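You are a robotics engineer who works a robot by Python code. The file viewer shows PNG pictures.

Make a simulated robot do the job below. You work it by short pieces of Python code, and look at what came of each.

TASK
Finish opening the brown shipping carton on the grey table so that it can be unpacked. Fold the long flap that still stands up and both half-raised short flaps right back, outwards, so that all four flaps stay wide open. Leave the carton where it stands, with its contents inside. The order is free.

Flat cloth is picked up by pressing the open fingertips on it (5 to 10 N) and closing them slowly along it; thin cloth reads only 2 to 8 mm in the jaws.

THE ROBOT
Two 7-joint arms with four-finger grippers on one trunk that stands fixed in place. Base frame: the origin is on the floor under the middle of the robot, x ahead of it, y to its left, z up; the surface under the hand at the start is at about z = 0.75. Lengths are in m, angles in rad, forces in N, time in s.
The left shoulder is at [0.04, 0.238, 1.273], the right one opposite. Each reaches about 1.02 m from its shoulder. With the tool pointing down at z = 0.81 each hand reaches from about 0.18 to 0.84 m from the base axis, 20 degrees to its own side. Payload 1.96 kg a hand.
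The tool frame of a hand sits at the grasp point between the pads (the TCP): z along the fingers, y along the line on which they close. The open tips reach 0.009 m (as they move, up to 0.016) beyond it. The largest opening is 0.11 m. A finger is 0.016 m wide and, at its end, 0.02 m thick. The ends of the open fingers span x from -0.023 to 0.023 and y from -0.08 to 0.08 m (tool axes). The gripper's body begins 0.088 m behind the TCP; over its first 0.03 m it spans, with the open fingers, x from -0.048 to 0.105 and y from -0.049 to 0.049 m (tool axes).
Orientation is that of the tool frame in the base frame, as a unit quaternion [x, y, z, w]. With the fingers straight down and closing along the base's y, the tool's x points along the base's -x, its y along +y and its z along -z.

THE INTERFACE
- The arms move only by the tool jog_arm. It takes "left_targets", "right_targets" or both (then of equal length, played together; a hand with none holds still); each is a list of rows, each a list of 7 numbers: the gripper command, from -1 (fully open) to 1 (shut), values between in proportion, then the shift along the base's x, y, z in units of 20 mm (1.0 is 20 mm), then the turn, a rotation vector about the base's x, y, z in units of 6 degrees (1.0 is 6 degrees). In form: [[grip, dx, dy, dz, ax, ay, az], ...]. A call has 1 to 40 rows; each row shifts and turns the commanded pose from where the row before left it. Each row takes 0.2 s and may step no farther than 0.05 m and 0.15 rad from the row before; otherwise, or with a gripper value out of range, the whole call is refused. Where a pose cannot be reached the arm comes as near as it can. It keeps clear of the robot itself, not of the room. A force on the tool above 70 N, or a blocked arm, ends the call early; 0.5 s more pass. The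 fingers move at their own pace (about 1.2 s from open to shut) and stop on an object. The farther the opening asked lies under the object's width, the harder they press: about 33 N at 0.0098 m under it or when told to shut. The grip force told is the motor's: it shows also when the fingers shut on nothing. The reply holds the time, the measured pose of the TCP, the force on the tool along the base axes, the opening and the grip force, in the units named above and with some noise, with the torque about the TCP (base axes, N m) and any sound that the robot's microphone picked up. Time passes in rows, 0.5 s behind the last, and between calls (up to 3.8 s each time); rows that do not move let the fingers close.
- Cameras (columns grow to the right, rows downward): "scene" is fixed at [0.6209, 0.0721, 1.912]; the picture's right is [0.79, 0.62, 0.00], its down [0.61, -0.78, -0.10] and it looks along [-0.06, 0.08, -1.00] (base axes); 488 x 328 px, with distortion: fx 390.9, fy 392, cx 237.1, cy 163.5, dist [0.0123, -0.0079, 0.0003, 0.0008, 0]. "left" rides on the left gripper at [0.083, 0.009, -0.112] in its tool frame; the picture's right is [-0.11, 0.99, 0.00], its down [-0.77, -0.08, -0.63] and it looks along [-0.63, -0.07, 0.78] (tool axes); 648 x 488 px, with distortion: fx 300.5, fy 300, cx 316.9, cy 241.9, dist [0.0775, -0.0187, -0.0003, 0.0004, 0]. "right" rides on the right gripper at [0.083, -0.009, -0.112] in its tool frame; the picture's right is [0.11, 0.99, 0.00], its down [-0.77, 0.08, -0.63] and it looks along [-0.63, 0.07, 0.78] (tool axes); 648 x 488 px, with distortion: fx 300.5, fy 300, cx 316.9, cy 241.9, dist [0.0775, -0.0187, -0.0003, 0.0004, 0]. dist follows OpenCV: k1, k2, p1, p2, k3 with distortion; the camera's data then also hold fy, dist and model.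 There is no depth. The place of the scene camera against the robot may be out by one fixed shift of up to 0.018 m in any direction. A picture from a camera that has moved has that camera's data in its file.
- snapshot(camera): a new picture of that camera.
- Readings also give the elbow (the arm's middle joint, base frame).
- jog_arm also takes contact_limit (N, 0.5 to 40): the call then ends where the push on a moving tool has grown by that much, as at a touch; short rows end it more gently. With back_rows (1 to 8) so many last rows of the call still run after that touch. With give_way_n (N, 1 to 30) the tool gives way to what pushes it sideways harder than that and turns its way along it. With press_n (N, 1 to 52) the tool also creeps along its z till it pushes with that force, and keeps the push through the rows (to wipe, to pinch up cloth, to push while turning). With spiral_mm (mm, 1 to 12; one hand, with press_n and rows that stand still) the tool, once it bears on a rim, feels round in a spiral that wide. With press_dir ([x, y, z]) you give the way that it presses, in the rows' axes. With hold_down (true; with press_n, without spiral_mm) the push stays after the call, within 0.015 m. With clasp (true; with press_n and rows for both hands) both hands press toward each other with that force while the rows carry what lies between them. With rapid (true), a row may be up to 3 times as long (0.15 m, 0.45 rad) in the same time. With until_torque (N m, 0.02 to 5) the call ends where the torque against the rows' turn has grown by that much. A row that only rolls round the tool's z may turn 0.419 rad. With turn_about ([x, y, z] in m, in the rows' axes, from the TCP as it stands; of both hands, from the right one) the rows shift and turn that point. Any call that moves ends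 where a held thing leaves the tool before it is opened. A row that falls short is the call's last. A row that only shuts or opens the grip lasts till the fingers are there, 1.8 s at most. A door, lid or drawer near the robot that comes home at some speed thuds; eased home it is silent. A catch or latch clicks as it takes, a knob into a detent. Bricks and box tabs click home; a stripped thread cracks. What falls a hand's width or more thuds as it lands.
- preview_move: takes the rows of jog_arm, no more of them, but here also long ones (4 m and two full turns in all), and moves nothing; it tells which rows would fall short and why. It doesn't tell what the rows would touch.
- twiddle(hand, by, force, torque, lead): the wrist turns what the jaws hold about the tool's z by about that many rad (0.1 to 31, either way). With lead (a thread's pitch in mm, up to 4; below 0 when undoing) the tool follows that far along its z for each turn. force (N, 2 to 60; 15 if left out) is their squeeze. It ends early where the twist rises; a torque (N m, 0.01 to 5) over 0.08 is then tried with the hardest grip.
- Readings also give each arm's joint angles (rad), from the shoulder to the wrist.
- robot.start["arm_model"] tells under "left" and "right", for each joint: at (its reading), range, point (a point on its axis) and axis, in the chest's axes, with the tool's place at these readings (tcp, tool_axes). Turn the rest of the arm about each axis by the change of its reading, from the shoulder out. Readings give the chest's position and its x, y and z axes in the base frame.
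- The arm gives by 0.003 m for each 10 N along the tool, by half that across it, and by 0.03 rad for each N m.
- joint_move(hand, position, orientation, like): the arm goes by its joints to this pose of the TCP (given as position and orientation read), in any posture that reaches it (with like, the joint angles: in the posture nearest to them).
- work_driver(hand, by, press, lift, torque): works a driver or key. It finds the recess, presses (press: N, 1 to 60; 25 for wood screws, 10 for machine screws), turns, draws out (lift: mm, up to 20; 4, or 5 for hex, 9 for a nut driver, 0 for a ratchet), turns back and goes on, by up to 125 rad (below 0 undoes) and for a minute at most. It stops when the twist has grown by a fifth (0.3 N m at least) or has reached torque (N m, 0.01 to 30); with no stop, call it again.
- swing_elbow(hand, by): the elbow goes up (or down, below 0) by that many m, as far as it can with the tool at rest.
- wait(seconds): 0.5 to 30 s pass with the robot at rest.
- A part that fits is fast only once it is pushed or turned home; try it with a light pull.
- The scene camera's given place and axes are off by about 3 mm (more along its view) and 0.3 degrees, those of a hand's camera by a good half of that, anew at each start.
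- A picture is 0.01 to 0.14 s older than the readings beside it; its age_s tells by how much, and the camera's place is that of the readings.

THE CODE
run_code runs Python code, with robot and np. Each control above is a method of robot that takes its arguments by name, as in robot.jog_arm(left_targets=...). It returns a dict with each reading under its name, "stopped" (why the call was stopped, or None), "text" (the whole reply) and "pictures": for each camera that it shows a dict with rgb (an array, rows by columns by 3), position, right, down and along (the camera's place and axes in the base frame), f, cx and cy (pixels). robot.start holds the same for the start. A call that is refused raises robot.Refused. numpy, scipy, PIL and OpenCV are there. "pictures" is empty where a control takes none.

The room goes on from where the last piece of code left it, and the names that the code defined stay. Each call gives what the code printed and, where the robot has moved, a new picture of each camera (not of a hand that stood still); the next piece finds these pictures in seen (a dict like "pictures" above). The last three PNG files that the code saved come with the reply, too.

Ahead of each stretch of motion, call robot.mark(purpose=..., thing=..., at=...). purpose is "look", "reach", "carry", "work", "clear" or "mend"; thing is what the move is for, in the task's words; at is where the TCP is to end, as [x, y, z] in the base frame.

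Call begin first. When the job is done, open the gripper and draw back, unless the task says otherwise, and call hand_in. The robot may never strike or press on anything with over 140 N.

Request:
begin()

```text
The code runs in /workdir/runs/start0.
clock: 0.0
left_position: [0.3646, 0.2569, 1.2428]
left_orientation: [-0.061, 0.998, 0.0, -0.001]
left_wrist_force: [0.1, 0.0, 0.8]
left_torque: [-0.01, -0.02, 0.01]
left_gripper_width: 0.11
left_gripper_force: 0.1
left_joint angles: [1.733, 0.92, -1.084, 2.334, -2.025, 2.492, -2.463]
left_elbow: [0.3249, 0.5743, 1.3369]
right_position: [0.4298, -0.1241, 1.2694]
right_orientation: [-0.059, 0.998, 0.0, -0.001]
right_wrist_force: [-0.8, 0.5, -0.6]
right_torque: [0.01, 0.03, -0.03]
right_gripper_width: 0.11
right_gripper_force: 0.1
right_joint angles: [1.97, 0.597, -1.41, 2.077, -1.834, 2.15, -2.459]
right_elbow: [0.3937, -0.4587, 1.4251]
chest position: [-0.0005, -0.0005, 1.2724]
chest axes: [[1.0, 0.0, 0.0], [0.0, 1.0, 0.0], [0.0, 0.0, 1.0]]
at 0 s; pictures: scene, right, left
```

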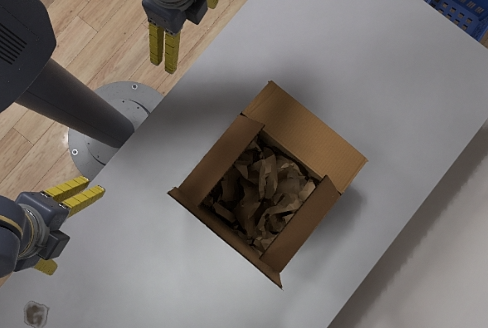

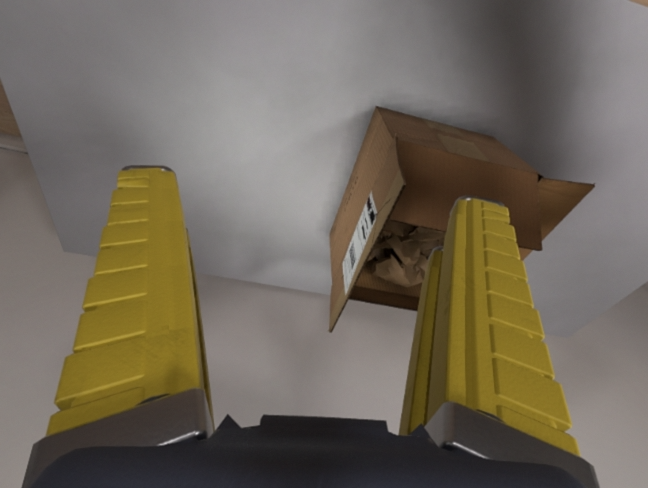

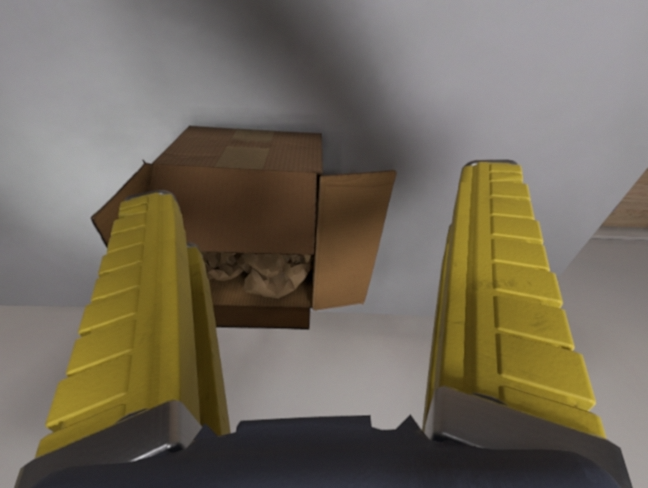

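```python
from PIL import Image
import cv2, json
S=robot.start
print(S.keys())
P0=S['pictures']
for k,p in P0.items():
    print(k,{a:(np.round(b,4).tolist() if not isinstance(b,(str,type(None))) else b) for a,b in p.items() if a!='rgb'})
def crop(p,box,s,name):
    im=Image.fromarray(p['rgb']).crop(box)
    im=im.resize((im.width*s,im.height*s),Image.BICUBIC)
    a=np.array(im).astype(float)/255
    a=(a**0.65*255).astype(np.uint8)
    Image.fromarray(a).save(name)
crop(P0['scene'],(150,60,390,300),4,'s.png')
crop(P0['left'],(70,100,420,350),3,'l.png')
crop(P0['right'],(300,90,620,350),3,'r.png')
print(S['arm_model'])
```

```text
dict_keys(['stopped', 'text', 'clock', 'left_position', 'left_orientation', 'left_wrist_force', 'left_torque', 'left_gripper_width', 'left_gripper_force', 'left_joint angles', 'left_elbow', 'right_position', 'right_orientation', 'right_wrist_force', 'right_torque', 'right_gripper_width', 'right_gripper_force', 'right_joint angles', 'right_elbow', 'chest position', 'chest axes', 'pictures', 'arm_model'])
scene {'position': [0.6209, 0.0721, 1.912], 'right': [0.7873, 0.6166, 0.0], 'down': [0.6136, -0.7836, -0.0973], 'along': [-0.06, 0.0766, -0.9953], 'f': 390.9, 'cx': 237.1, 'cy': 163.5, 'fy': 392.0, 'dist': [0.0123, -0.0079, 0.0003, 0.0008, 0.0], 'model': 'radial', 'age_s': 0.035}
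right {'position': [0.3499, -0.1418, 1.3825], 'right': [-0.2223, 0.975, 0.0016], 'down': [0.7569, 0.1715, 0.6305], 'along': [0.6145, 0.1413, -0.7761], 'f': 300.5, 'cx': 316.9, 'cy': 241.9, 'fy': 300.0, 'dist': [0.0775, -0.0187, -0.0003, 0.0004, 0.0], 'model': 'radial', 'age_s': 0.031}
left {'position': [0.2809, 0.2569, 1.3555], 'right': [-0.0148, 0.9999, -0.0003], 'down': [0.7773, 0.0117, 0.629], 'along': [0.6289, 0.0091, -0.7774], 'f': 300.5, 'cx': 316.9, 'cy': 241.9, 'fy': 300.0, 'dist': [0.0775, -0.0187, -0.0003, 0.0004, 0.0], 'model': 'radial', 'age_s': 0.03}
{'left': {'at': [1.73311, 0.91979, -1.08367, 2.33385, -2.02493, 2.49233, -2.46249], 'range': [[-1.15192, 2.96706], [-0.40143, 2.56563], [-2.56563, 2.56563], [0.03491, 2.51327], [-2.86234, 2.86234], [-2.86234, 2.86234], [-3.00197, 3.00197]], 'point': [[0.04, 0.1611, 0.0], [0.04, 0.2383, 0.0], [0.1194, 0.3439, 0.013], [0.3251, 0.5726, 0.0624], [0.3572, 0.4764, 0.1162], [0.365, 0.2576, 0.1975], [0.3649, 0.2576, 0.1425]], 'axis': [[0.0, -1.0, 0.0], [-0.1616, 0.0, 0.9869], [-0.598, -0.7955, -0.0979], [0.5103, -0.2836, -0.8119], [-0.0334, 0.9368, -0.3482], [0.4581, 0.7357, 0.4989], [0.0009, 0.0012, 1.0]], 'slides': [False, False, False, False, False, False, False], 'tcp': [0.3648, 0.2573, -0.0304], 'tool_axes': [[-0.9925, -0.122, 0.001], [-0.122, 0.9925, -0.0011], [-0.0009, -0.0012, -1.0]]}, 'right': {'at': [1.96995, 0.59655, -1.40953, 2.07642, -1.83399, 2.1499, -2.45899], 'range': [[-1.15192, 2.96706], [-0.40143, 2.56563], [-2.56563, 2.56563], [0.03491, 2.51327], [-2.86234, 2.86234], [-2.86234, 2.86234], [-3.00197, 3.00197]], 'point': [[0.04, -0.1611, 0.0], [0.04, -0.2383, 0.0], [0.1412, -0.3129, 0.0427], [0.3921, -0.4599, 0.1543], [0.4239, -0.3547, 0.1872], [0.4294, -0.1243, 0.2251], [0.4293, -0.1241, 0.1701]], 'axis':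 [[0.0, -1.0, 0.0], [0.3886, 0.0, -0.9214], [0.7622, -0.5618, 0.3215], [-0.4667, -0.1328, 0.8744], [0.0232, 0.9865, 0.1622], [-0.6225, 0.6036, -0.4982], [-0.0011, 0.0021, -1.0]], 'slides': [False, False, False, False, False, False, False], 'tcp': [0.4291, -0.1238, -0.0027], 'tool_axes': [[-0.993, -0.1183, 0.0009], [-0.1183, 0.993, 0.0022], [-0.0011, 0.0021, -1.0]]}}
at 0 s; pictures: s.png, l.png, r.png
```

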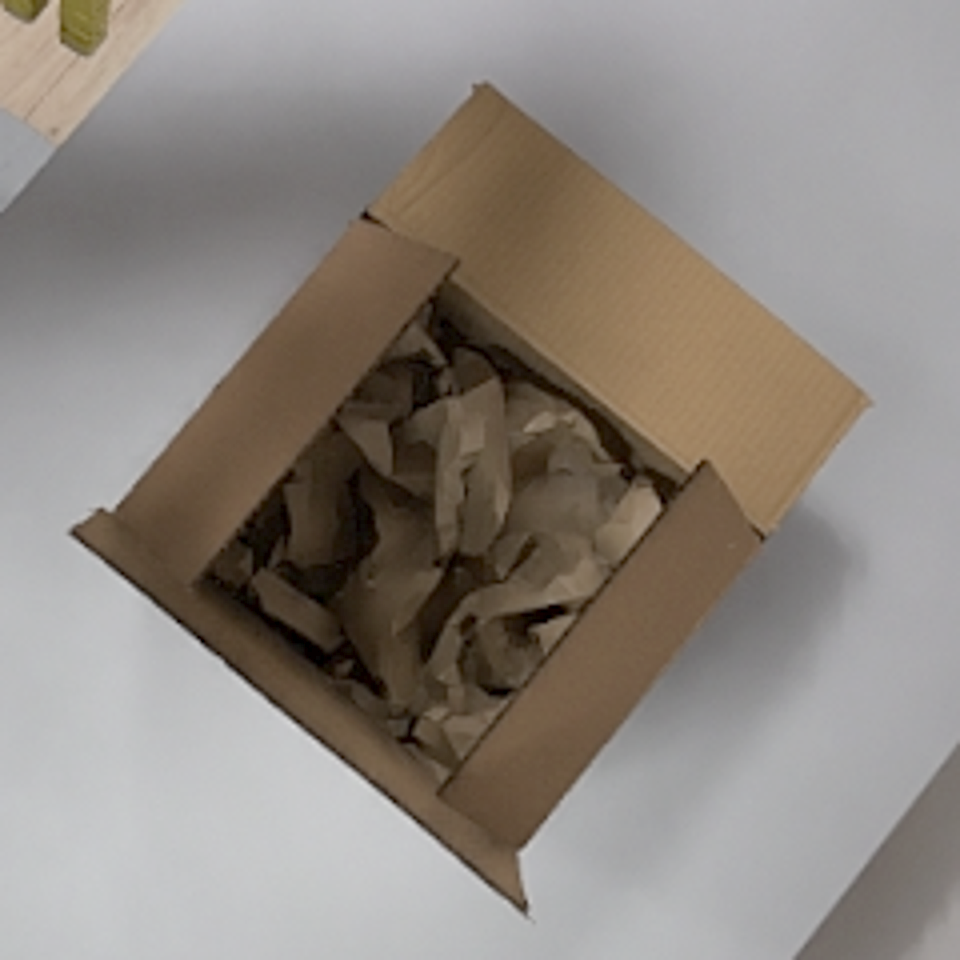

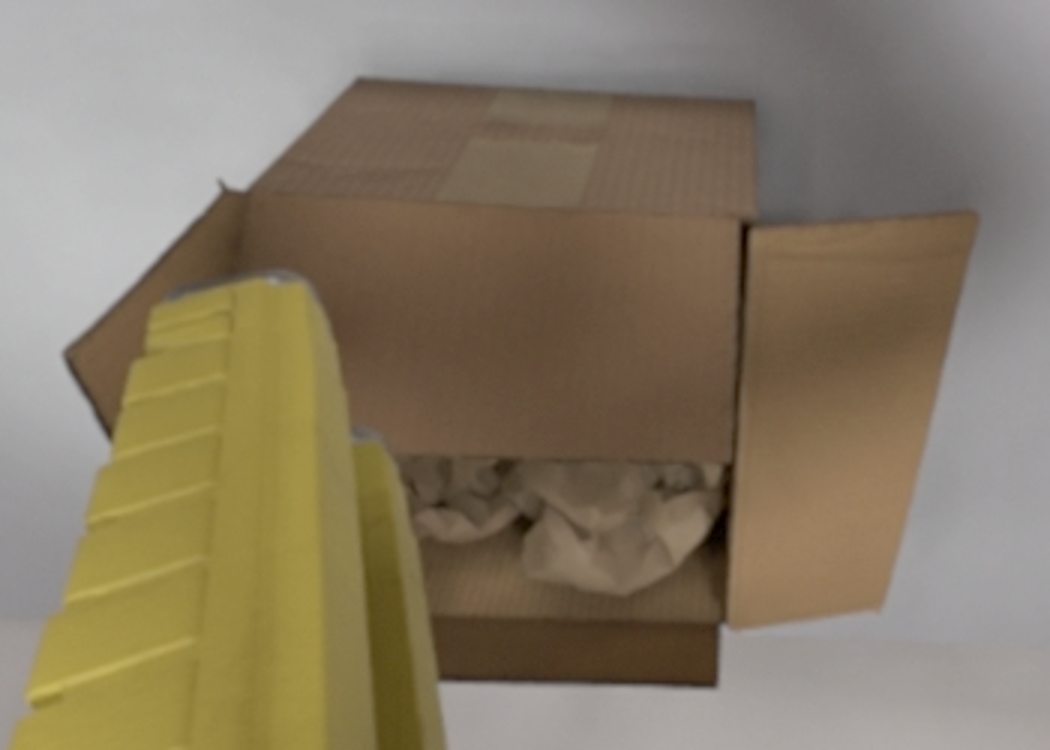

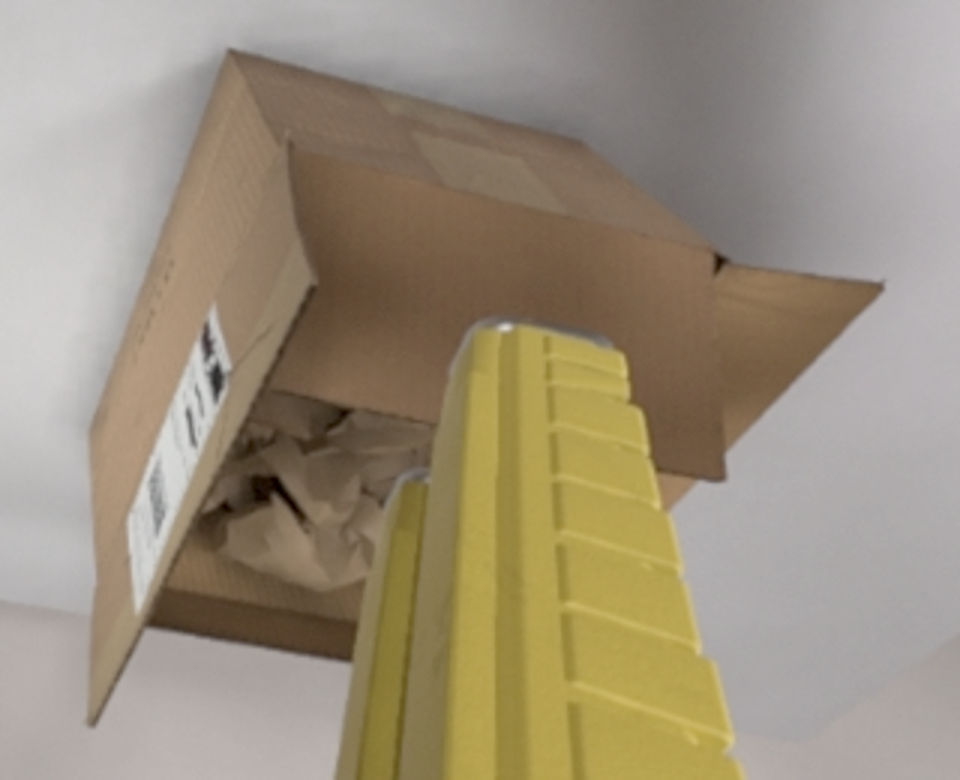

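```python
def ray(p,u,v):
    K=np.array([[p['f'],0,p['cx']],[0,p['fy'],p['cy']],[0,0,1]])
    x,y=cv2.undistortPoints(np.array([[[u,v]]],float),K,np.array(p['dist']))[0,0]
    d=x*np.array(p['right'])+y*np.array(p['down'])+np.array(p['along'])
    return np.array(p['position']),d/np.linalg.norm(d)
def proj(p,X):
    X=np.atleast_2d(X)-np.array(p['position'])
    R=np.array([p['right'],p['down'],p['along']])
    K=np.array([[p['f'],0,p['cx']],[0,p['fy'],p['cy']],[0,0,1]])
    return cv2.projectPoints((X@R.T).astype(float),np.zeros(3),np.zeros(3),K,np.array(p['dist']))[0][:,0]
def tri(rs):
    A=np.zeros((3,3));b=np.zeros(3)
    for o,d in rs:
        M=np.eye(3)-np.outer(d,d);A+=M;b+=M@o
    X=np.linalg.solve(A,b)
    return X,[np.linalg.norm(np.cross(X-o,d)) for o,d in rs]
off={'scene':(150,60,4),'left':(70,100,3),'right':(300,90,3)}
def cr(c,u,v):
    o=off[c];return ray(P0[c],o[0]+(u+.5)/o[2]-.5,o[1]+(v+.5)/o[2]-.5)
pts={
'hNL':dict(scene=(365,215),left=(750,222),right=(720,258)),
'hNR':dict(scene=(112,512),left=(245,192),right=(290,145)),
'nTipL':dict(scene=(459,262),left=(735,462),right=(724,479)),
'oTipN':dict(scene=(484,83),left=(978,212),right=(884,285)),
'oTipF':dict(scene=(873,402),left=(882,610)),
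'hFL':dict(scene=(768,538),left=(725,626)),
'fTipL':dict(scene=(706,460),left=(717,686)),
'sTipN':dict(scene=(70,532),left=(65,353),right=(316,285)),
'sTipF':dict(scene=(528,913),right=(91,725)),
'bNR':dict(left=(358,78),right=(231,49)),
'bNL':dict(left=(755,100),right=(582,140)),
}
X={}
for k,v in pts.items():
    X[k],e=tri([cr(c,*uv) for c,uv in v.items()])
    print(k,X[k].round(4),np.round(e,4))
def atz(r,z):
    o,d=r;return o+d*(z-o[2])/d[2]
print('nTipR',atz(cr('scene',192,585),X['nTipL'][2]))
print('fTipR',atz(cr('scene',438,797),X['fTipL'][2]))
print('hFR',atz(cr('scene',520,852),X['hNL'][2]))
for uv in [(0,287),(247,0),(425,0),(487,48),(487,120),(327,327)]:
    print(uv,atz(ray(P0['scene'],*uv),0.75).round(3))
```

```text
hNL [0.493  0.2594 0.9273] [0.0052 0.005  0.0045]
hNR [0.4832 0.0111 0.9279] [0.0039 0.003  0.0035]
nTipL [0.5659 0.2522 1.0299] [0.0055 0.0056 0.0034]
oTipN [0.4974 0.3816 0.9028] [0.0049 0.0052 0.005 ]
oTipF [0.8209 0.3681 0.9068] [0.0035 0.0035]
hFL [0.8155 0.2506 0.9285] [0.0019 0.0019]
fTipL [0.7418 0.2464 1.0315] [0.0026 0.0026]
sTipN [ 0.4911 -0.003   1.0607] [0.0036 0.004  0.0048]
sTipF [ 0.8073 -0.0125  1.0573] [0. 0.]
bNR [0.4876 0.0109 0.7482] [0.0029 0.0029]
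bNL [0.4958 0.2691 0.7443] [0.002 0.002]
nTipR [0.55671118 0.01039855 1.02989716]
fTipR [0.7361792  0.00368589 1.03154631]
hFR [8.09726451e-01 5.56323597e-04 9.27263314e-01]
(0, 287) [ 0.232 -0.542  0.75 ]
(247, 0) [0.261 0.581 0.75 ]
(425, 0) [0.696 0.92  0.75 ]
(487, 48) [0.934 0.912 0.75 ]
(487, 120) [1.061 0.728 0.75 ]
(327, 327) [ 1.042 -0.049  0.75 ]
at 0 s; pictures: none, as the robot has not moved
```

```python
from scipy.optimize import least_squares
from scipy.spatial.transform import Rotation as Rot, Slerp
def model(q):
    cx,cy,yaw,L,W,zh,F,aN,aF,aO,aS=q[:11]
    ex=np.array([np.cos(yaw),np.sin(yaw),0]);ey=np.array([-np.sin(yaw),np.cos(yaw),0]);ez=np.array([0,0,1.])
    c=np.array([cx,cy,zh]);g=0.004
    d=lambda u,a:-np.cos(np.radians(a))*u+np.sin(np.radians(a))*ez
    M={}
    for n,sx in (('N',-1),('F',1)):
        for m,sy in (('L',1),('R',-1)):
            M['h'+n+m]=c+sx*ex*L/2+sy*ey*W/2
            M['b'+n+m]=c+sx*ex*(L/2+.002)+sy*ey*(W/2+.002);M['b'+n+m][2]=q[14]
            M[n.lower()+'Tip'+m]=c+sx*ex*L/2+sy*ey*(W/2-g)+F*d(sx*ex,aN if n=='N' else aF)
            M[('o' if m=='L' else 's')+'Tip'+n]=c+sx*ex*(L/2-.001)+sy*ey*W/2+F*d(sy*ey,aO if m=='L' else aS)+ez*0.003
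    return M
def shifted(p,s):
    p=dict(p);p['position']=np.array(p['position'])+s;return p
pts['nTipR']=dict(scene=(192,585));pts['fTipR']=dict(scene=(438,797));pts['hFR']=dict(scene=(520,852))
def res(q):
    M=model(q);r=[]
    for k,v in pts.items():
        for c,(u,w) in v.items():
            o=off[c];p=shifted(P0[c],q[11:14]) if c=='scene' else P0[c]
            r+=list(proj(p,M[k])[0]-[o[0]+(u+.5)/o[2]-.5,o[1]+(w+.5)/o[2]-.5])
    r+=list(q[11:14]/0.015)
    return np.array(r)
f=least_squares(res,[.65,.13,-.03,.325,.25,.928,.127,55,55,190,96,0,0,0,.75],x_scale=[.01]*7+[5]*4+[.01]*4)
Q=f.x;print(Q.round(4),np.sqrt(np.mean(f.fun**2)))
M0=model(Q)
for k,v in M0.items():print(k,v.round(4))
AM=S['arm_model'];CH=np.array(S['chest position'])
def fk(hand,j):
    m=AM[hand];T=np.eye(4);P=[]
    for i in range(7):
        a=np.array(m['axis'][i]);a/=np.linalg.norm(a);p=np.array(m['point'][i])
        P.append(T[:3,:3]@p+T[:3,3]+CH)
        R=Rot.from_rotvec(a*(j[i]-m['at'][i])).as_matrix();A=np.eye(4);A[:3,:3]=R;A[:3,3]=p-R@p;T=T@A
    return T[:3,:3]@np.array(m['tcp'])+T[:3,3]+CH,T[:3,:3]@np.array(m['tool_axes']).T,np.array(P)
for e in (0.035,0.2,0.3,0.5,0.7,0.9):
    j=list(AM['left']['at']);j[3]=e;P=fk('left',j)[2];print(e,np.linalg.norm(P[5]-P[1]))
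```

```text
[ 6.581000e-01  1.324000e-01 -2.900000e-02  3.296000e-01  2.507000e-01
  9.234000e-01  1.284000e-01  5.450540e+01  5.396640e+01  1.937218e+02
  9.597030e+01  7.600000e-03  4.600000e-03  8.400000e-03  7.488000e-01] 1.4867674002220874
hNL [0.497  0.2625 0.9234]
bNL [0.4951 0.2645 0.7488]
nTipL [0.5714 0.2563 1.028 ]
oTipN [0.5016 0.3871 0.896 ]
hNR [0.4897 0.0119 0.9234]
bNR [0.4877 0.0099 0.7488]
nTipR [0.5644 0.0137 1.028 ]
sTipN [ 0.4903 -0.0015  1.0541]
hFL [0.8264 0.2529 0.9234]
bFL [0.8285 0.2548 0.7488]
fTipL [0.7508 0.2511 1.0273]
oTipF [0.8291 0.3776 0.896 ]
hFR [0.8192 0.0023 0.9234]
bFR [8.211e-01 2.000e-04 7.488e-01]
fTipR [0.7438 0.0085 1.0273]
sTipF [ 0.8178 -0.011   1.0541]
0.035 0.787048615230949
0.2 0.7887507721534543
0.3 0.7872113064310498
0.5 0.7783318711013618
0.7 0.7618044248566892
0.9 0.7378027330051088
at 0 s; pictures: none, as the robot has not moved
```

```python
yaw=Q[2];EX=np.array([np.cos(yaw),np.sin(yaw),0]);EY=np.array([-np.sin(yaw),np.cos(yaw),0]);EZ=np.array([0,0,1.])
C=np.array([Q[0],Q[1],0.925]);LL,WW,FF=0.328,0.252,0.128
DOWN=Rot.from_euler('z',yaw)*Rot.from_quat([0,1,0,0])
last=S
def pose(h,r=None):
    r=r or last;return np.array(r[h+'_position']),Rot.from_quat(r[h+'_orientation'])
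def rows_from(p0,R0,path,grip=1):
    out=[]
    for i,(p,R) in enumerate(path):
        g=grip[i] if hasattr(grip,'__len__') else grip
        out.append([float(g)]+((p-p0)/.02).tolist()+(np.degrees((R*R0.inv()).as_rotvec())/6).tolist());p0,R0=p,R
    return out
def bez(ctrl,R0,R1,n,rot=(0,1),ease=0.6):
    ctrl=np.array(ctrl,float);ts=np.linspace(0,1,400)
    from math import comb
    k=len(ctrl)-1
    B=sum(comb(k,i)*(ts**i*(1-ts)**(k-i))[:,None]*ctrl[i] for i in range(k+1))
    s=np.r_[0,np.cumsum(np.linalg.norm(np.diff(B,axis=0),axis=1))];s/=s[-1]
    sl=Slerp([0,1],Rot.concatenate([R0,R1]));out=[]
    for i in range(1,n+1):
        t=i/n;e=(1-ease)*t+ease*(3*t*t-2*t**3)
        out.append((np.array([np.interp(e,s,B[:,a]) for a in range(3)]),sl(float(np.clip((e-rot[0])/(rot[1]-rot[0]),0,1)))))
    return out
def fdir(u,th):
    a=np.radians(th);return -np.cos(a)*u+np.sin(a)*EZ,-(np.sin(a)*u+np.cos(a)*EZ)
def on_flap(H,u,th,r,R,gap=0.0):
    # TCP such that the shut fingertips' end lies at radius r and just touches the flap's inner face
    d,n=fdir(u,th);A=R.as_matrix()
    h=0.023*abs(n@A[:,0])+0.020*abs(n@A[:,1])
    return H+r*d+(h+0.002+gap)*n-0.014*A[:,2]
def lean(u,deg):
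    # fingers point outward along u by deg
    return Rot.from_rotvec(np.cross(-EZ,u)*np.radians(deg))
def show(r):
    for k in ('stopped','clock'):print(k,r[k])
    for h in ('left','right'):
        print(h,r[h+'_position'],r[h+'_orientation'],'F',r[h+'_wrist_force'],'T',r[h+'_torque'],'w',r[h+'_gripper_width'],'j',r[h+'_joint angles'],'el',r[h+'_elbow'])
    ex=[l for l in r['text'].split('\n') if not l.startswith(('left_','right_','chest','clock'))]
    print(ex)
def mx(rows):
    a=np.array(rows);return len(a),np.linalg.norm(a[:,1:4],axis=1).max()*.02,np.radians(np.linalg.norm(a[:,4:],axis=1).max()*6)
HS=C-EY*WW/2;uS=-EY
def poseS(th,gap=0,r=0.09):
    R=lean(uS,np.interp(th,[96,150,250],[0,0,-22]))*DOWN
    return on_flap(HS,uS,th,r,R,gap),R
p0,R0=pose('right');p1,R1=poseS(96,0.022)
appS=bez([p0,[0.58,0.0,1.22],p1+[0,0.005,0.15],p1],R0,R1,14,rot=(0,.7))
arcS=[poseS(t) for t in np.linspace(96,250,20)]
for p,R in appS+arcS:print(p.round(3))
rw=rows_from(p0,R0,appS+arcS);print(mx(rw))
print(robot.preview_move(right_targets=rw)['text'])
```

```text
[ 0.441 -0.115  1.266]
[ 0.457 -0.102  1.26 ]
[ 0.478 -0.085  1.253]
[ 0.501 -0.067  1.244]
[ 0.527 -0.047  1.234]
[ 0.554 -0.026  1.22 ]
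[ 0.581 -0.006  1.203]
[0.606 0.012 1.182]
[0.627 0.026 1.156]
[0.641 0.035 1.126]
[0.65  0.039 1.096]
[0.654 0.041 1.07 ]
[0.655 0.041 1.048]
[0.655 0.041 1.033]
[0.655 0.019 1.031]
[0.654 0.005 1.032]
[ 0.654 -0.009  1.03 ]
[ 0.654 -0.022  1.026]
[ 0.653 -0.036  1.02 ]
[ 0.653 -0.048  1.012]
[ 0.653 -0.059  1.002]
[ 0.652 -0.068  0.99 ]
[ 0.652 -0.076  0.977]
[ 0.652 -0.081  0.963]
[ 0.652 -0.085  0.949]
[ 0.652 -0.085  0.934]
[ 0.652 -0.084  0.921]
[ 0.652 -0.082  0.911]
[ 0.652 -0.079  0.901]
[ 0.652 -0.074  0.891]
[ 0.652 -0.069  0.882]
[ 0.652 -0.062  0.874]
[ 0.653 -0.054  0.866]
[ 0.653 -0.045  0.859]
(34, np.float64(0.03755312307137714), np.float64(0.031121976346088452))
every row is in reach
at 0 s; pictures: scene
```

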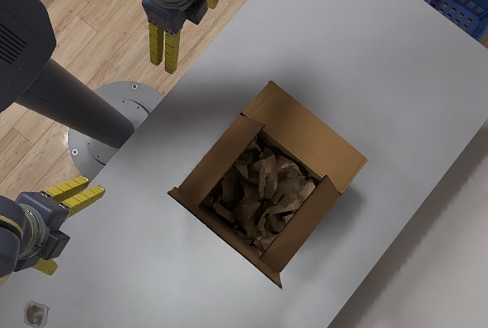

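```python
HF=C+EX*LL/2+EY*0.02;uF=EX
HN=C-EX*LL/2;uN=-EX
def poseF(th,gap=0,r=0.075,yw=90,l=25):
    R=lean(uF,np.interp(th,[54,120,250],[15,20,l]))*Rot.from_euler('z',yw,degrees=True)*DOWN
    return on_flap(HF,uF,th,r,R,gap),R
p0,R0=pose('left')
for yw in (90,180):
  for r in (0.07,0.09):
    for l in (20,25,30,35):
        def pf(th):
            R=lean(uF,np.interp(th,[54,170,200,250],[15,l+3,l+3,l-5]))*Rot.from_euler('z',yw,degrees=True)*DOWN
            return on_flap(HF,uF,th,r,R,0),R
        p1,R1=pf(60)
        path=[((p0+p1)/2+[0,0,.1],Rot.from_euler('z',yw/2,degrees=True)*DOWN),(p1,R1)]+[pf(t) for t in np.linspace(70,250,19)]
        print(yw,r,l,robot.preview_move(left_targets=rows_from(p0,R0,path))['text'][:400])
```

```text
90 0.07 20 every row is in reach
90 0.07 25 every row is in reach
90 0.07 30 every row is in reach
90 0.07 35 every row is in reach
90 0.09 20 left hand would fall short: row 14, 15, 16, 17, 18, 19, 20, 21 (row 14: the arm is stretched; short by 0.006 m and 0.0 rad; no clear posture reaches the last pose from here; it does with the tool turned by [-0.017, -0.524, 0.0] rad about the base axes)
90 0.09 25 every row is in reach
90 0.09 30 every row is in reach
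90 0.09 35 every row is in reach
180 0.07 20 left hand would fall short: row 19, 20, 21 (row 19: the arm is stretched; short by 0.004 m and 0.017 rad; no clear posture reaches the last pose from here; it does with the tool turned by [-0.017, -0.524, 0.0] rad about the base axes)
180 0.07 25 every row is in reach
180 0.07 30 every row is in reach
180 0.07 35 every row is in reach
180 0.09 20 left hand would fall short: row 14, 15, 16, 17, 18, 19, 20, 21 (row 14: the arm is stretched; short by 0.008 m and 0.0 rad; no clear posture reaches the last pose from here; it does with the tool turned by [-0.017, -0.524, 0.0] rad about the base axes)
180 0.09 25 every row is in reach
180 0.09 30 every row is in reach
180 0.09 35 every row is in reach
at 0 s; pictures: scene
```

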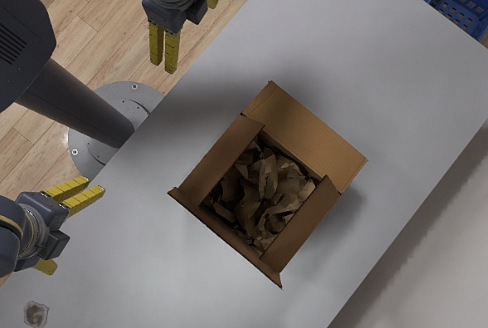

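```python
robot.mark(purpose="reach",thing="long flap that still stands up",at=appS[-1][0].round(3).tolist())
p0,R0=pose('right')
last=robot.jog_arm(right_targets=rows_from(p0,R0,appS));show(last)
cmd={'right':appS[-1]}
```

```text
stopped None
clock 3.3
left [0.3646, 0.2569, 1.2428] [-0.061, 0.998, 0.0, -0.001] F [0.5, 0.0, 0.2] T [0.02, -0.01, -0.02] w 0.11 j [1.733, 0.92, -1.084, 2.334, -2.025, 2.492, -2.463] el [0.3249, 0.5743, 1.3369]
right [0.6546, 0.0408, 1.0334] [0.013, 1.0, 0.0, 0.0] F [0.1, -0.4, -0.1] T [0.01, 0.0, 0.0] w 0.0 j [1.599, 0.119, -1.651, 1.267, -2.094, 1.82, -2.541] el [0.4828, -0.2589, 1.2847]
["right joints allow a turn about the tool's z of: [5.934, -0.524]"]
at 3 s; pictures: scene, right
```

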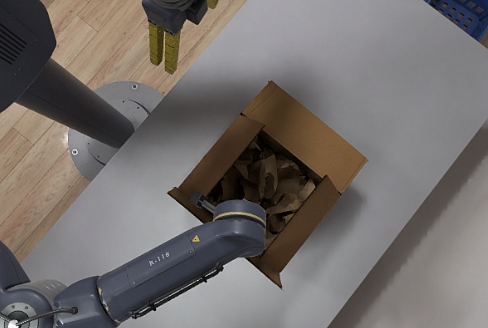

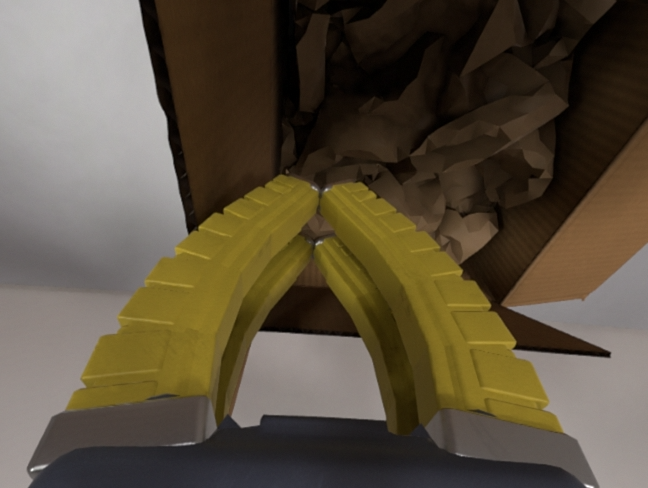

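```python
def go(h,path,grip=1,**k):
    global last
    p0,R0=cmd.get(h) or pose(h)
    rw=rows_from(p0,R0,path,grip);print(mx(rw))
    last=robot.jog_arm(**{h+'_targets':rw},**k);show(last)
    cmd[h]=path[-1] if last['stopped'] is None else None
    print('aim',path[-1][0].round(4))
arc=[poseS(t) for t in np.linspace(96,200,14)]
robot.mark(purpose="work",thing="long flap that still stands up",at=poseS(245)[0].round(3).tolist())
go('right',arc)
pl=robot.snapshot(camera='left')['pictures']['left'];crop(pl,(0,100,420,350),3,'l.png')
```

```text
(14, np.float64(0.022), np.float64(0.030717794835100235))
stopped None
clock 6.6
left [0.3645, 0.257, 1.2428] [-0.061, 0.998, 0.0, -0.001] F [0.5, 0.1, 0.8] T [-0.01, 0.01, 0.01] w 0.11 j [1.733, 0.92, -1.084, 2.334, -2.025, 2.492, -2.463] el [0.3249, 0.5743, 1.3369]
right [0.6519, -0.0819, 0.9136] [0.015, 0.995, 0.099, 0.001] F [0.1, -0.8, 0.4] T [-0.04, -0.03, 0.01] w 0.0 j [1.358, 0.445, -1.58, 1.449, -2.091, 1.522, -2.56] el [0.4432, -0.3995, 1.1861]
["right joints allow a turn about the tool's z of: [5.934, -0.524]"]
aim [ 0.6518 -0.0825  0.9128]
at 7 s; pictures: scene, right, l.png
```

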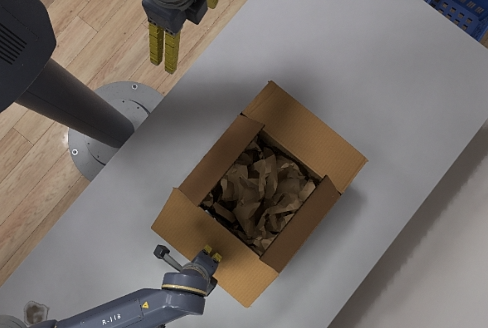

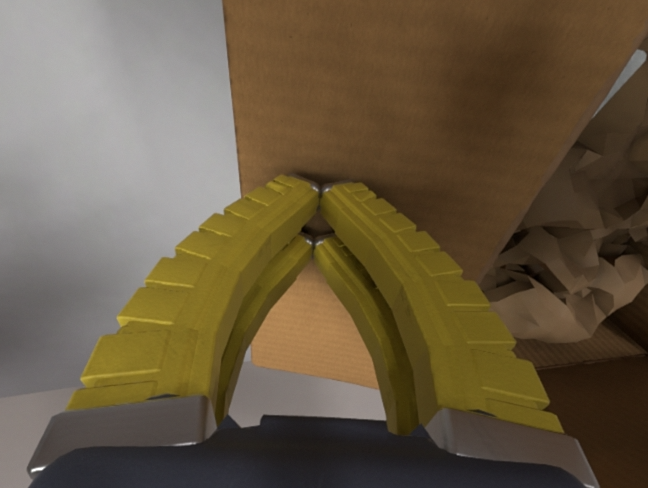

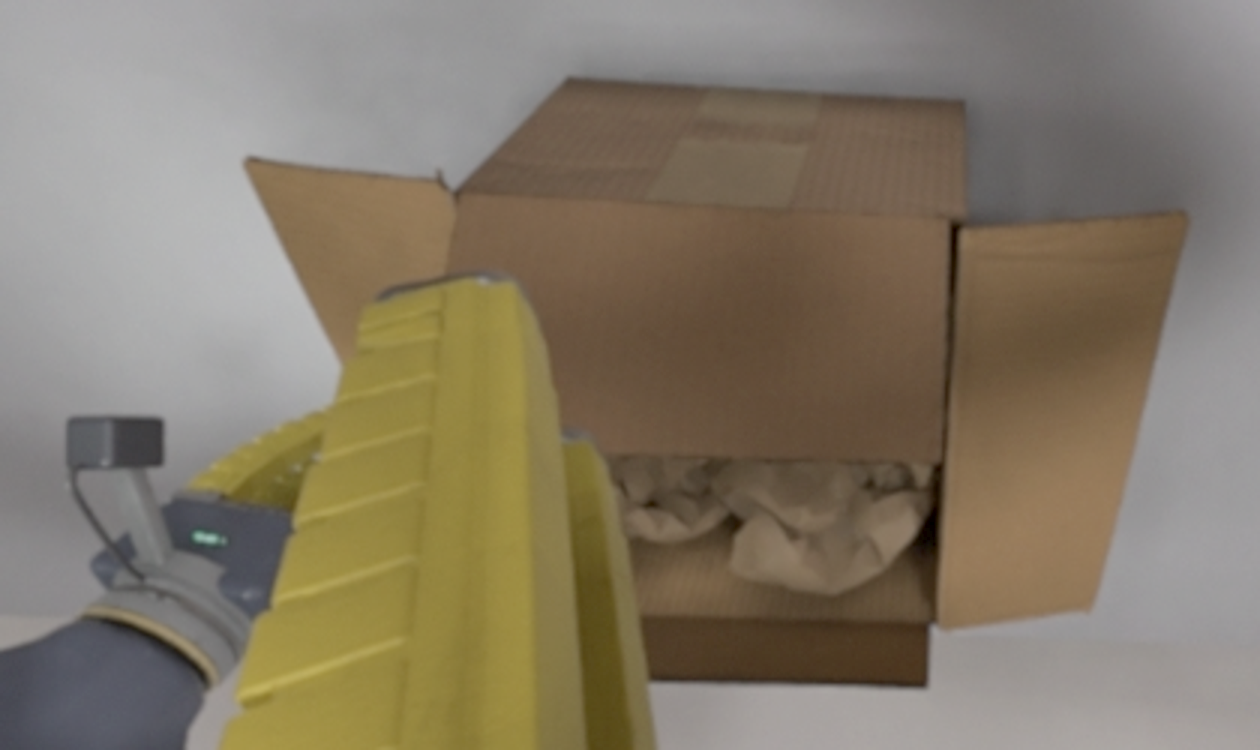

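```python
IDX={'n':7,'f':8,'o':9,'s':10}
def angle(p,key,uv,scene=False):
    if scene:p=shifted(p,Q[11:14])
    best=[]
    for a in np.arange(40,275,.5):
        q=Q.copy();q[IDX[key[0]]]=a
        best.append((np.linalg.norm(proj(p,model(q)[key])[0]-uv),a))
    return [(round(float(best[i][0]),1),float(best[i][1])) for i in range(1,len(best)-1) if best[i][0]<best[i-1][0] and best[i][0]<=best[i+1][0]]
print('now',angle(pl,'sTipN',(247/3,100+158/3)))
go('right',[poseS(t) for t in np.linspace(200,246,8)[1:]])
pl=robot.snapshot(camera='left')['pictures']['left'];crop(pl,(0,100,420,350),3,'l.png')
```

```text
now [(0.3, 199.0)]
(7, np.float64(0.008991231523610534), np.float64(0.02523247432883237))
stopped None
clock 8.5
left [0.3645, 0.2568, 1.2429] [-0.061, 0.998, 0.0, -0.001] F [0.3, -0.9, -0.5] T [0.01, 0.02, -0.02] w 0.11 j [1.733, 0.92, -1.084, 2.334, -2.025, 2.492, -2.463] el [0.324, 0.5728, 1.3344]
right [0.6517, -0.0498, 0.8649] [0.015, 0.983, 0.184, 0.002] F [0.0, -0.2, 2.4] T [0.07, 0.0, 0.01] w 0.0 j [1.204, 0.431, -1.473, 1.391, -2.054, 1.358, -2.592] el [0.4292, -0.3938, 1.128]
["right joints allow a turn about the tool's z of: [5.934, -0.349]"]
aim [ 0.6528 -0.0499  0.8624]
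at 8 s; pictures: scene, right, l.png
```

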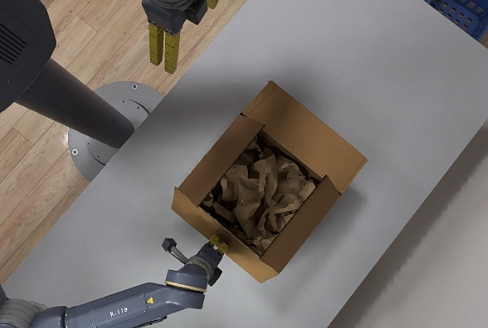

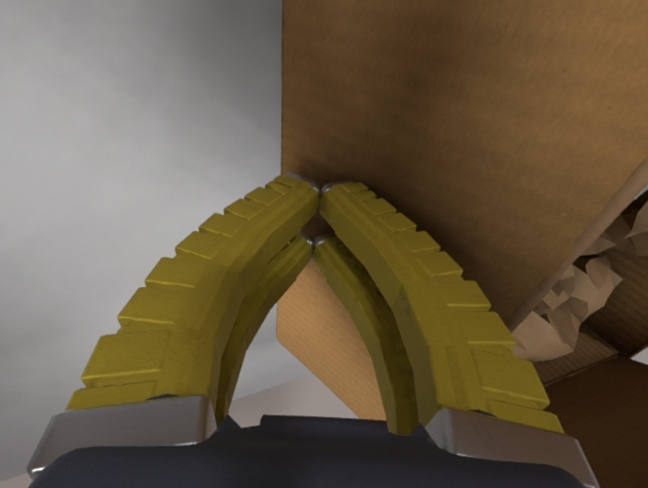

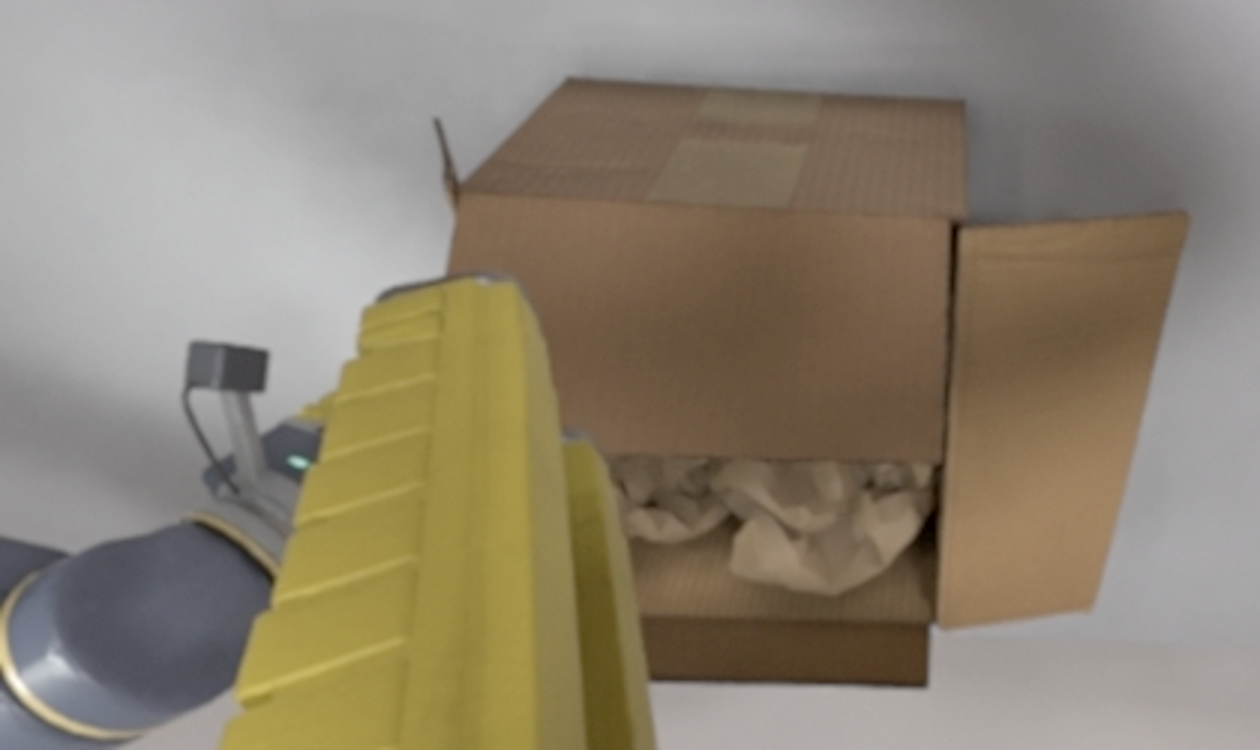

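```python
print('now',angle(pl,'sTipN',(436/3,100+118/3)))
last=robot.wait(seconds=1.0);show(last)
rel=[poseS(t,r=r) for t,r in zip(np.linspace(246,155,9)[1:],np.linspace(.09,.105,9)[1:])]
robot.mark(purpose="clear",thing="long flap that still stands up",at=rel[-1][0].round(3).tolist())
go('right',rel)
pl=robot.snapshot(camera='left')['pictures']['left'];crop(pl,(0,100,420,350),3,'l.png')
```

```text
now [(75.5, 65.0), (0.4, 243.0)]
stopped None
clock 9.5
left [0.3646, 0.2569, 1.2428] [-0.061, 0.998, 0.0, -0.001] F [0.0, -0.1, -0.5] T [-0.03, 0.04, 0.03] w 0.11 j [1.733, 0.92, -1.084, 2.334, -2.025, 2.492, -2.463] el [0.326, 0.5755, 1.3351]
right [0.6518, -0.0496, 0.8644] [0.014, 0.983, 0.183, 0.003] F [0.2, 0.1, 1.1] T [-0.04, 0.02, 0.02] w 0.0 j [1.203, 0.429, -1.473, 1.389, -2.056, 1.358, -2.592] el [0.4292, -0.3938, 1.128]
[]
(8, np.float64(0.023719314424000527), np.float64(0.04367686453115817))
stopped None
clock 11.5
left [0.3646, 0.2567, 1.2429] [-0.061, 0.998, 0.001, -0.001] F [-0.3, -0.7, 0.4] T [0.0, 0.01, 0.01] w 0.11 j [1.733, 0.92, -1.084, 2.334, -2.025, 2.492, -2.463] el [0.3266, 0.5731, 1.3355]
right [0.6509, -0.0853, 0.9943] [0.017, 1.0, 0.012, 0.002] F [-0.6, -0.2, 0.0] T [-0.04, -0.03, -0.01] w 0.0 j [1.539, 0.393, -1.655, 1.473, -2.121, 1.744, -2.564] el [0.4627, -0.3792, 1.2581]
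["right joints allow a turn about the tool's z of: [5.934, -0.524]"]
aim [ 0.6518 -0.0844  0.9932]
at 11 s; pictures: scene, right, l.png
```

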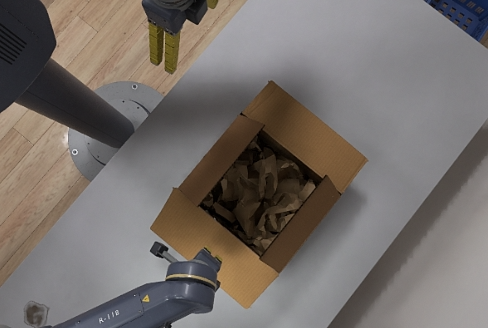

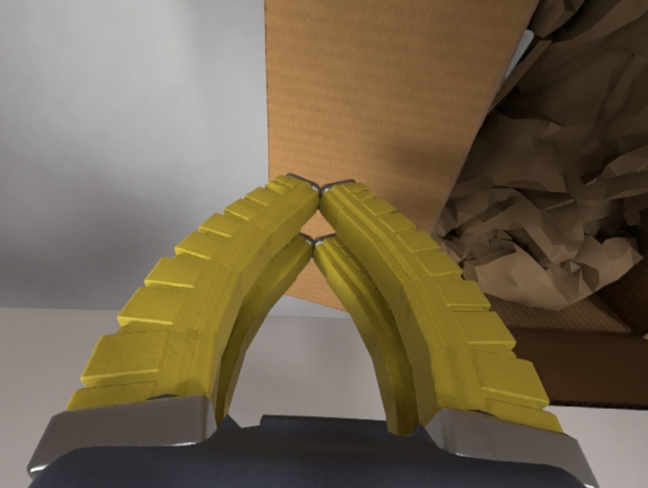

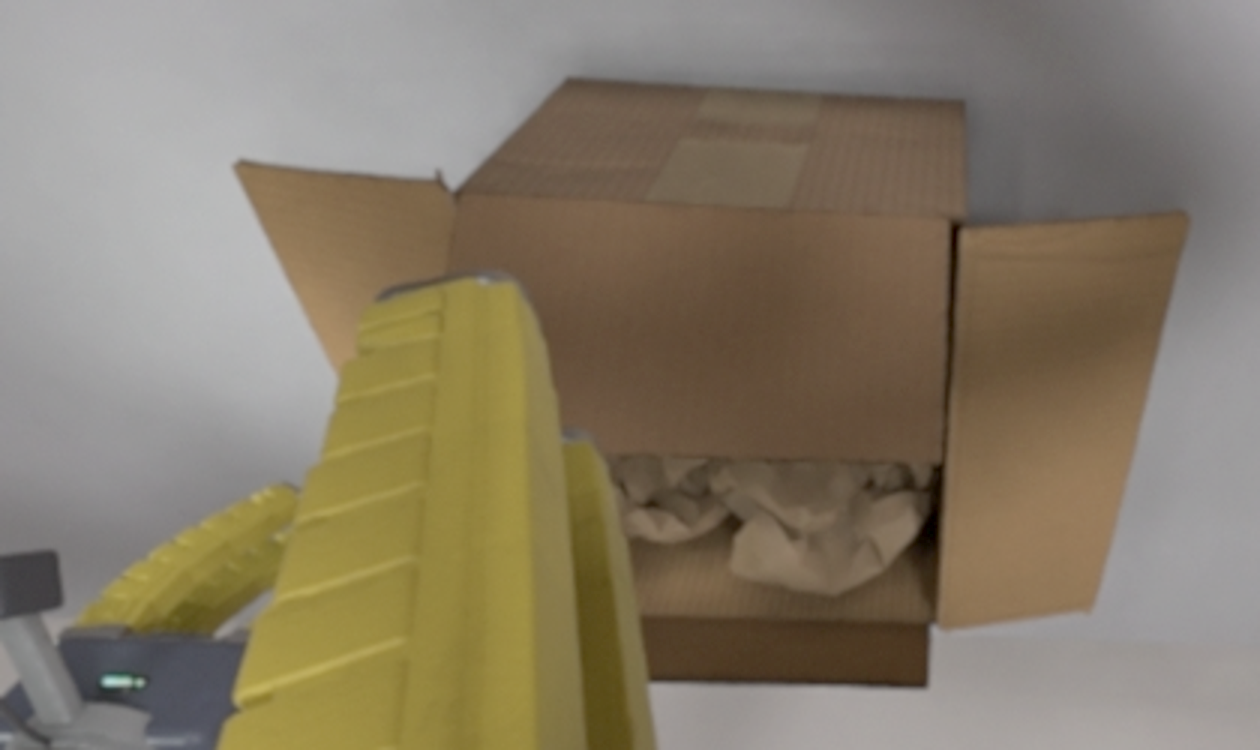

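```python
print('long flap at rest',angle(pl,'sTipN',(237/3,100+162/3)))
p0,R0=cmd['right'];pe=np.array([0.50,-0.22,1.15])
robot.mark(purpose="clear",thing="long flap that still stands up",at=pe.tolist())
go('right',bez([p0,p0+[-0.02,-0.02,0.09],pe],R0,DOWN,9),grip=-1)
HF=C+EX*LL/2+EY*0.045
HN=C-EX*LL/2+EY*0.035
def short_pose(H,u,th,l,r,gap=0):
    R=lean(u,l)*DOWN;A=R.as_matrix()
    if th<90-l:   # the flap's free edge rides on the fingers' side
        d,n=fdir(u,th);side=fdir(u,90-l)[1]
        return H+FF*d+(0.025+gap)*side+(FF-r-0.014)*A[:,2],R
    return on_flap(H,u,th,r,R,gap),R
def poseF(th,gap=0):
    return short_pose(HF,uF,th,np.interp(th,[54,100,160,200,244],[10,14,21,22,17]),np.interp(th,[54,80,160,200,244],[.09,.09,.067,.062,.06]),gap)
def poseN(th,gap=0):
    return short_pose(HN,uN,th,np.interp(th,[54,150,246],[0,0,-12]),np.interp(th,[54,90,170,246],[.09,.09,.078,.08]),gap)
p0,R0=pose('left');p1,R1=poseF(54,0.02)
appF=bez([p0,[0.55,0.21,1.23],p1+[-0.025,0,0.15],p1],R0,R1,15,rot=(0,.85))
arcF=[poseF(t) for t in np.linspace(54,244,20)]
for p,R in appF+arcF:
    A=R.as_matrix();w=p-0.228*A[:,2]
    print(p.round(3),'reach',np.linalg.norm(w-[0.04,0.238,1.2724]).round(3),'cam corner',(p+A@[0.105,0,-0.088]).round(3))
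rw=rows_from(p0,R0,appF+arcF);print(mx(rw))
print(robot.preview_move(left_targets=rw)['text'])
rw=rows_from(p0,R0,[appF[-1]]+[poseN(54,.02)]+[poseN(t) for t in np.linspace(54,246,20)])
print(robot.preview_move(left_targets=rw)['text'])
```

```text
long flap at rest [(0.3, 196.5)]
(9, np.float64(0.03815387355979178), np.float64(0.00276523358855069))
stopped None
clock 13.7
left [0.3644, 0.2569, 1.2429] [-0.061, 0.998, 0.0, -0.001] F [-0.8, 0.5, 0.4] T [0.05, -0.02, 0.0] w 0.11 j [1.733, 0.92, -1.084, 2.334, -2.025, 2.492, -2.463] el [0.3235, 0.5755, 1.336]
right [0.4977, -0.2199, 1.1516] [0.016, 1.0, 0.004, 0.001] F [-0.1, -0.4, 0.0] T [0.01, 0.01, -0.01] w 0.1099 j [1.813, 0.812, -1.59, 2.058, -2.004, 1.988, -2.513] el [0.3582, -0.5358, 1.3489]
["right joints allow a turn about the tool's z of: [6.109, -0.524]"]
aim [ 0.5  -0.22  1.15]
[0.38  0.253 1.242] reach 0.392 cam corner [0.275 0.241 1.329]
[0.402 0.248 1.239] reach 0.408 cam corner [0.296 0.236 1.326]
[0.428 0.241 1.235] reach 0.427 cam corner [0.322 0.23  1.32 ]
[0.459 0.233 1.229] reach 0.449 cam corner [0.351 0.224 1.313]
[0.493 0.224 1.22 ] reach 0.474 cam corner [0.383 0.217 1.302]
[0.528 0.216 1.208] reach 0.499 cam corner [0.417 0.21  1.288]
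[0.564 0.207 1.191] reach 0.524 cam corner [0.451 0.202 1.269]
[0.597 0.199 1.171] reach 0.548 cam corner [0.483 0.196 1.247]
[0.628 0.191 1.146] reach 0.57 cam corner [0.513 0.19  1.22 ]
[0.654 0.185 1.119] reach 0.588 cam corner [0.537 0.186 1.19 ]
[0.675 0.181 1.089] reach 0.602 cam corner [0.557 0.183 1.159]
[0.689 0.178 1.061] reach 0.613 cam corner [0.571 0.182 1.129]
[0.699 0.177 1.035] reach 0.623 cam corner [0.58  0.18  1.103]
[0.705 0.176 1.013] reach 0.629 cam corner [0.586 0.18  1.081]
[0.708 0.176 0.997] reach 0.633 cam corner [0.589 0.179 1.066]
[0.728 0.175 1.001] reach 0.653 cam corner [0.609 0.179 1.069]
[0.747 0.175 1.012] reach 0.668 cam corner [0.628 0.178 1.078]
[0.768 0.174 1.019] reach 0.686 cam corner [0.648 0.178 1.084]
[0.786 0.174 1.024] reach 0.7 cam corner [0.665 0.177 1.087]
[0.802 0.173 1.026] reach 0.712 cam corner [0.68  0.177 1.087]
[0.818 0.173 1.025] reach 0.725 cam corner [0.695 0.176 1.084]
[0.834 0.172 1.02 ] reach 0.736 cam corner [0.709 0.176 1.076]
[0.849 0.172 1.012] reach 0.747 cam corner [0.723 0.176 1.066]
[0.861 0.171 1.001] reach 0.756 cam corner [0.735 0.175 1.052]
[0.872 0.171 0.987] reach 0.763 cam corner [0.744 0.175 1.036]
[0.878 0.171 0.972] reach 0.767 cam corner [0.749 0.175 1.018]
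[0.881 0.171 0.96 ] reach 0.768 cam corner [0.751 0.175 1.005]
[0.882 0.171 0.953] reach 0.77 cam corner [0.752 0.175 0.997]
[0.883 0.171 0.945] reach 0.77 cam corner [0.753 0.175 0.989]
[0.883 0.171 0.938] reach 0.771 cam corner [0.753 0.175 0.98 ]
[0.882 0.171 0.93 ] reach 0.772 cam corner [0.752 0.175 0.973]
[0.881 0.171 0.921] reach 0.776 cam corner [0.752 0.175 0.967]
[0.878 0.171 0.912] reach 0.779 cam corner [0.75  0.175 0.961]
[0.874 0.171 0.903] reach 0.781 cam corner [0.747 0.175 0.954]
[0.868 0.171 0.895] reach 0.78 cam corner [0.742 0.175 0.949]
(35, np.float64(0.04040210891272399), np.float64(0.023657149470933))
left hand would fall short: row 32, 33 (row 32: joint 7 at its end (1 is at the shoulder); short by 0.004 m and 0.017 rad; another posture of the arm reaches the last pose)
every row is in reach
at 14 s; pictures: scene, right
```

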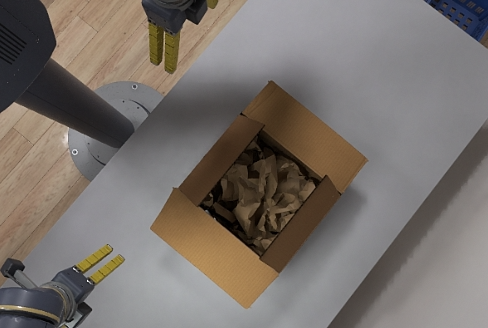

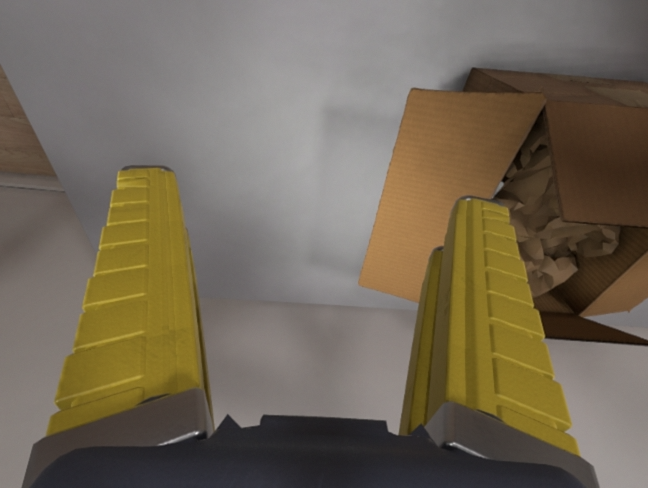

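```python
Q[10]=196.5
from PIL import ImageDraw
def overlay(p,box,s,name,scene=False,q=None):
    crop(p,box,s,name);im=Image.open(name);d=ImageDraw.Draw(im)
    pp=shifted(p,Q[11:14]) if scene else p
    for k,v in model(Q if q is None else q).items():
        if (v-np.array(pp['position']))@np.array(pp['along'])<0.05:continue
        u=(proj(pp,v)[0]-box[:2]+.5)*s
        d.ellipse([u[0]-3,u[1]-3,u[0]+3,u[1]+3],outline='red');d.text((u[0]+5,u[1]),k,fill='cyan')
    im.save(name)
overlay(seen['right'],(330,50,648,360),3,'r.png')
def short_pose(H,u,th,l,r,gap=0,yw=9):
    R=lean(u,l)*Rot.from_euler('z',yw,degrees=True)*DOWN;A=R.as_matrix()
    if th<90-l:
        d,n=fdir(u,th);side=fdir(u,90-l)[1]
        return H+FF*d+(0.027+gap)*side+(FF-r-0.014)*A[:,2],R
    return on_flap(H,u,th,r,R,gap),R
p0,R0=pose('left');p1,R1=poseF(54,0.018)
appF=bez([p0,[0.55,0.21,1.23],p1+[-0.025,0,0.15],p1],R0,R1,15,rot=(0,.85))
arcF=[poseF(t) for t in np.linspace(54,244,20)]
rw=rows_from(p0,R0,appF+arcF);print(mx(rw))
print(robot.preview_move(left_targets=rw)['text'])
```

```text
(35, np.float64(0.04040210891272399), np.float64(0.020362174606600558))
every row is in reach
at 14 s; pictures: scene, r.png
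```

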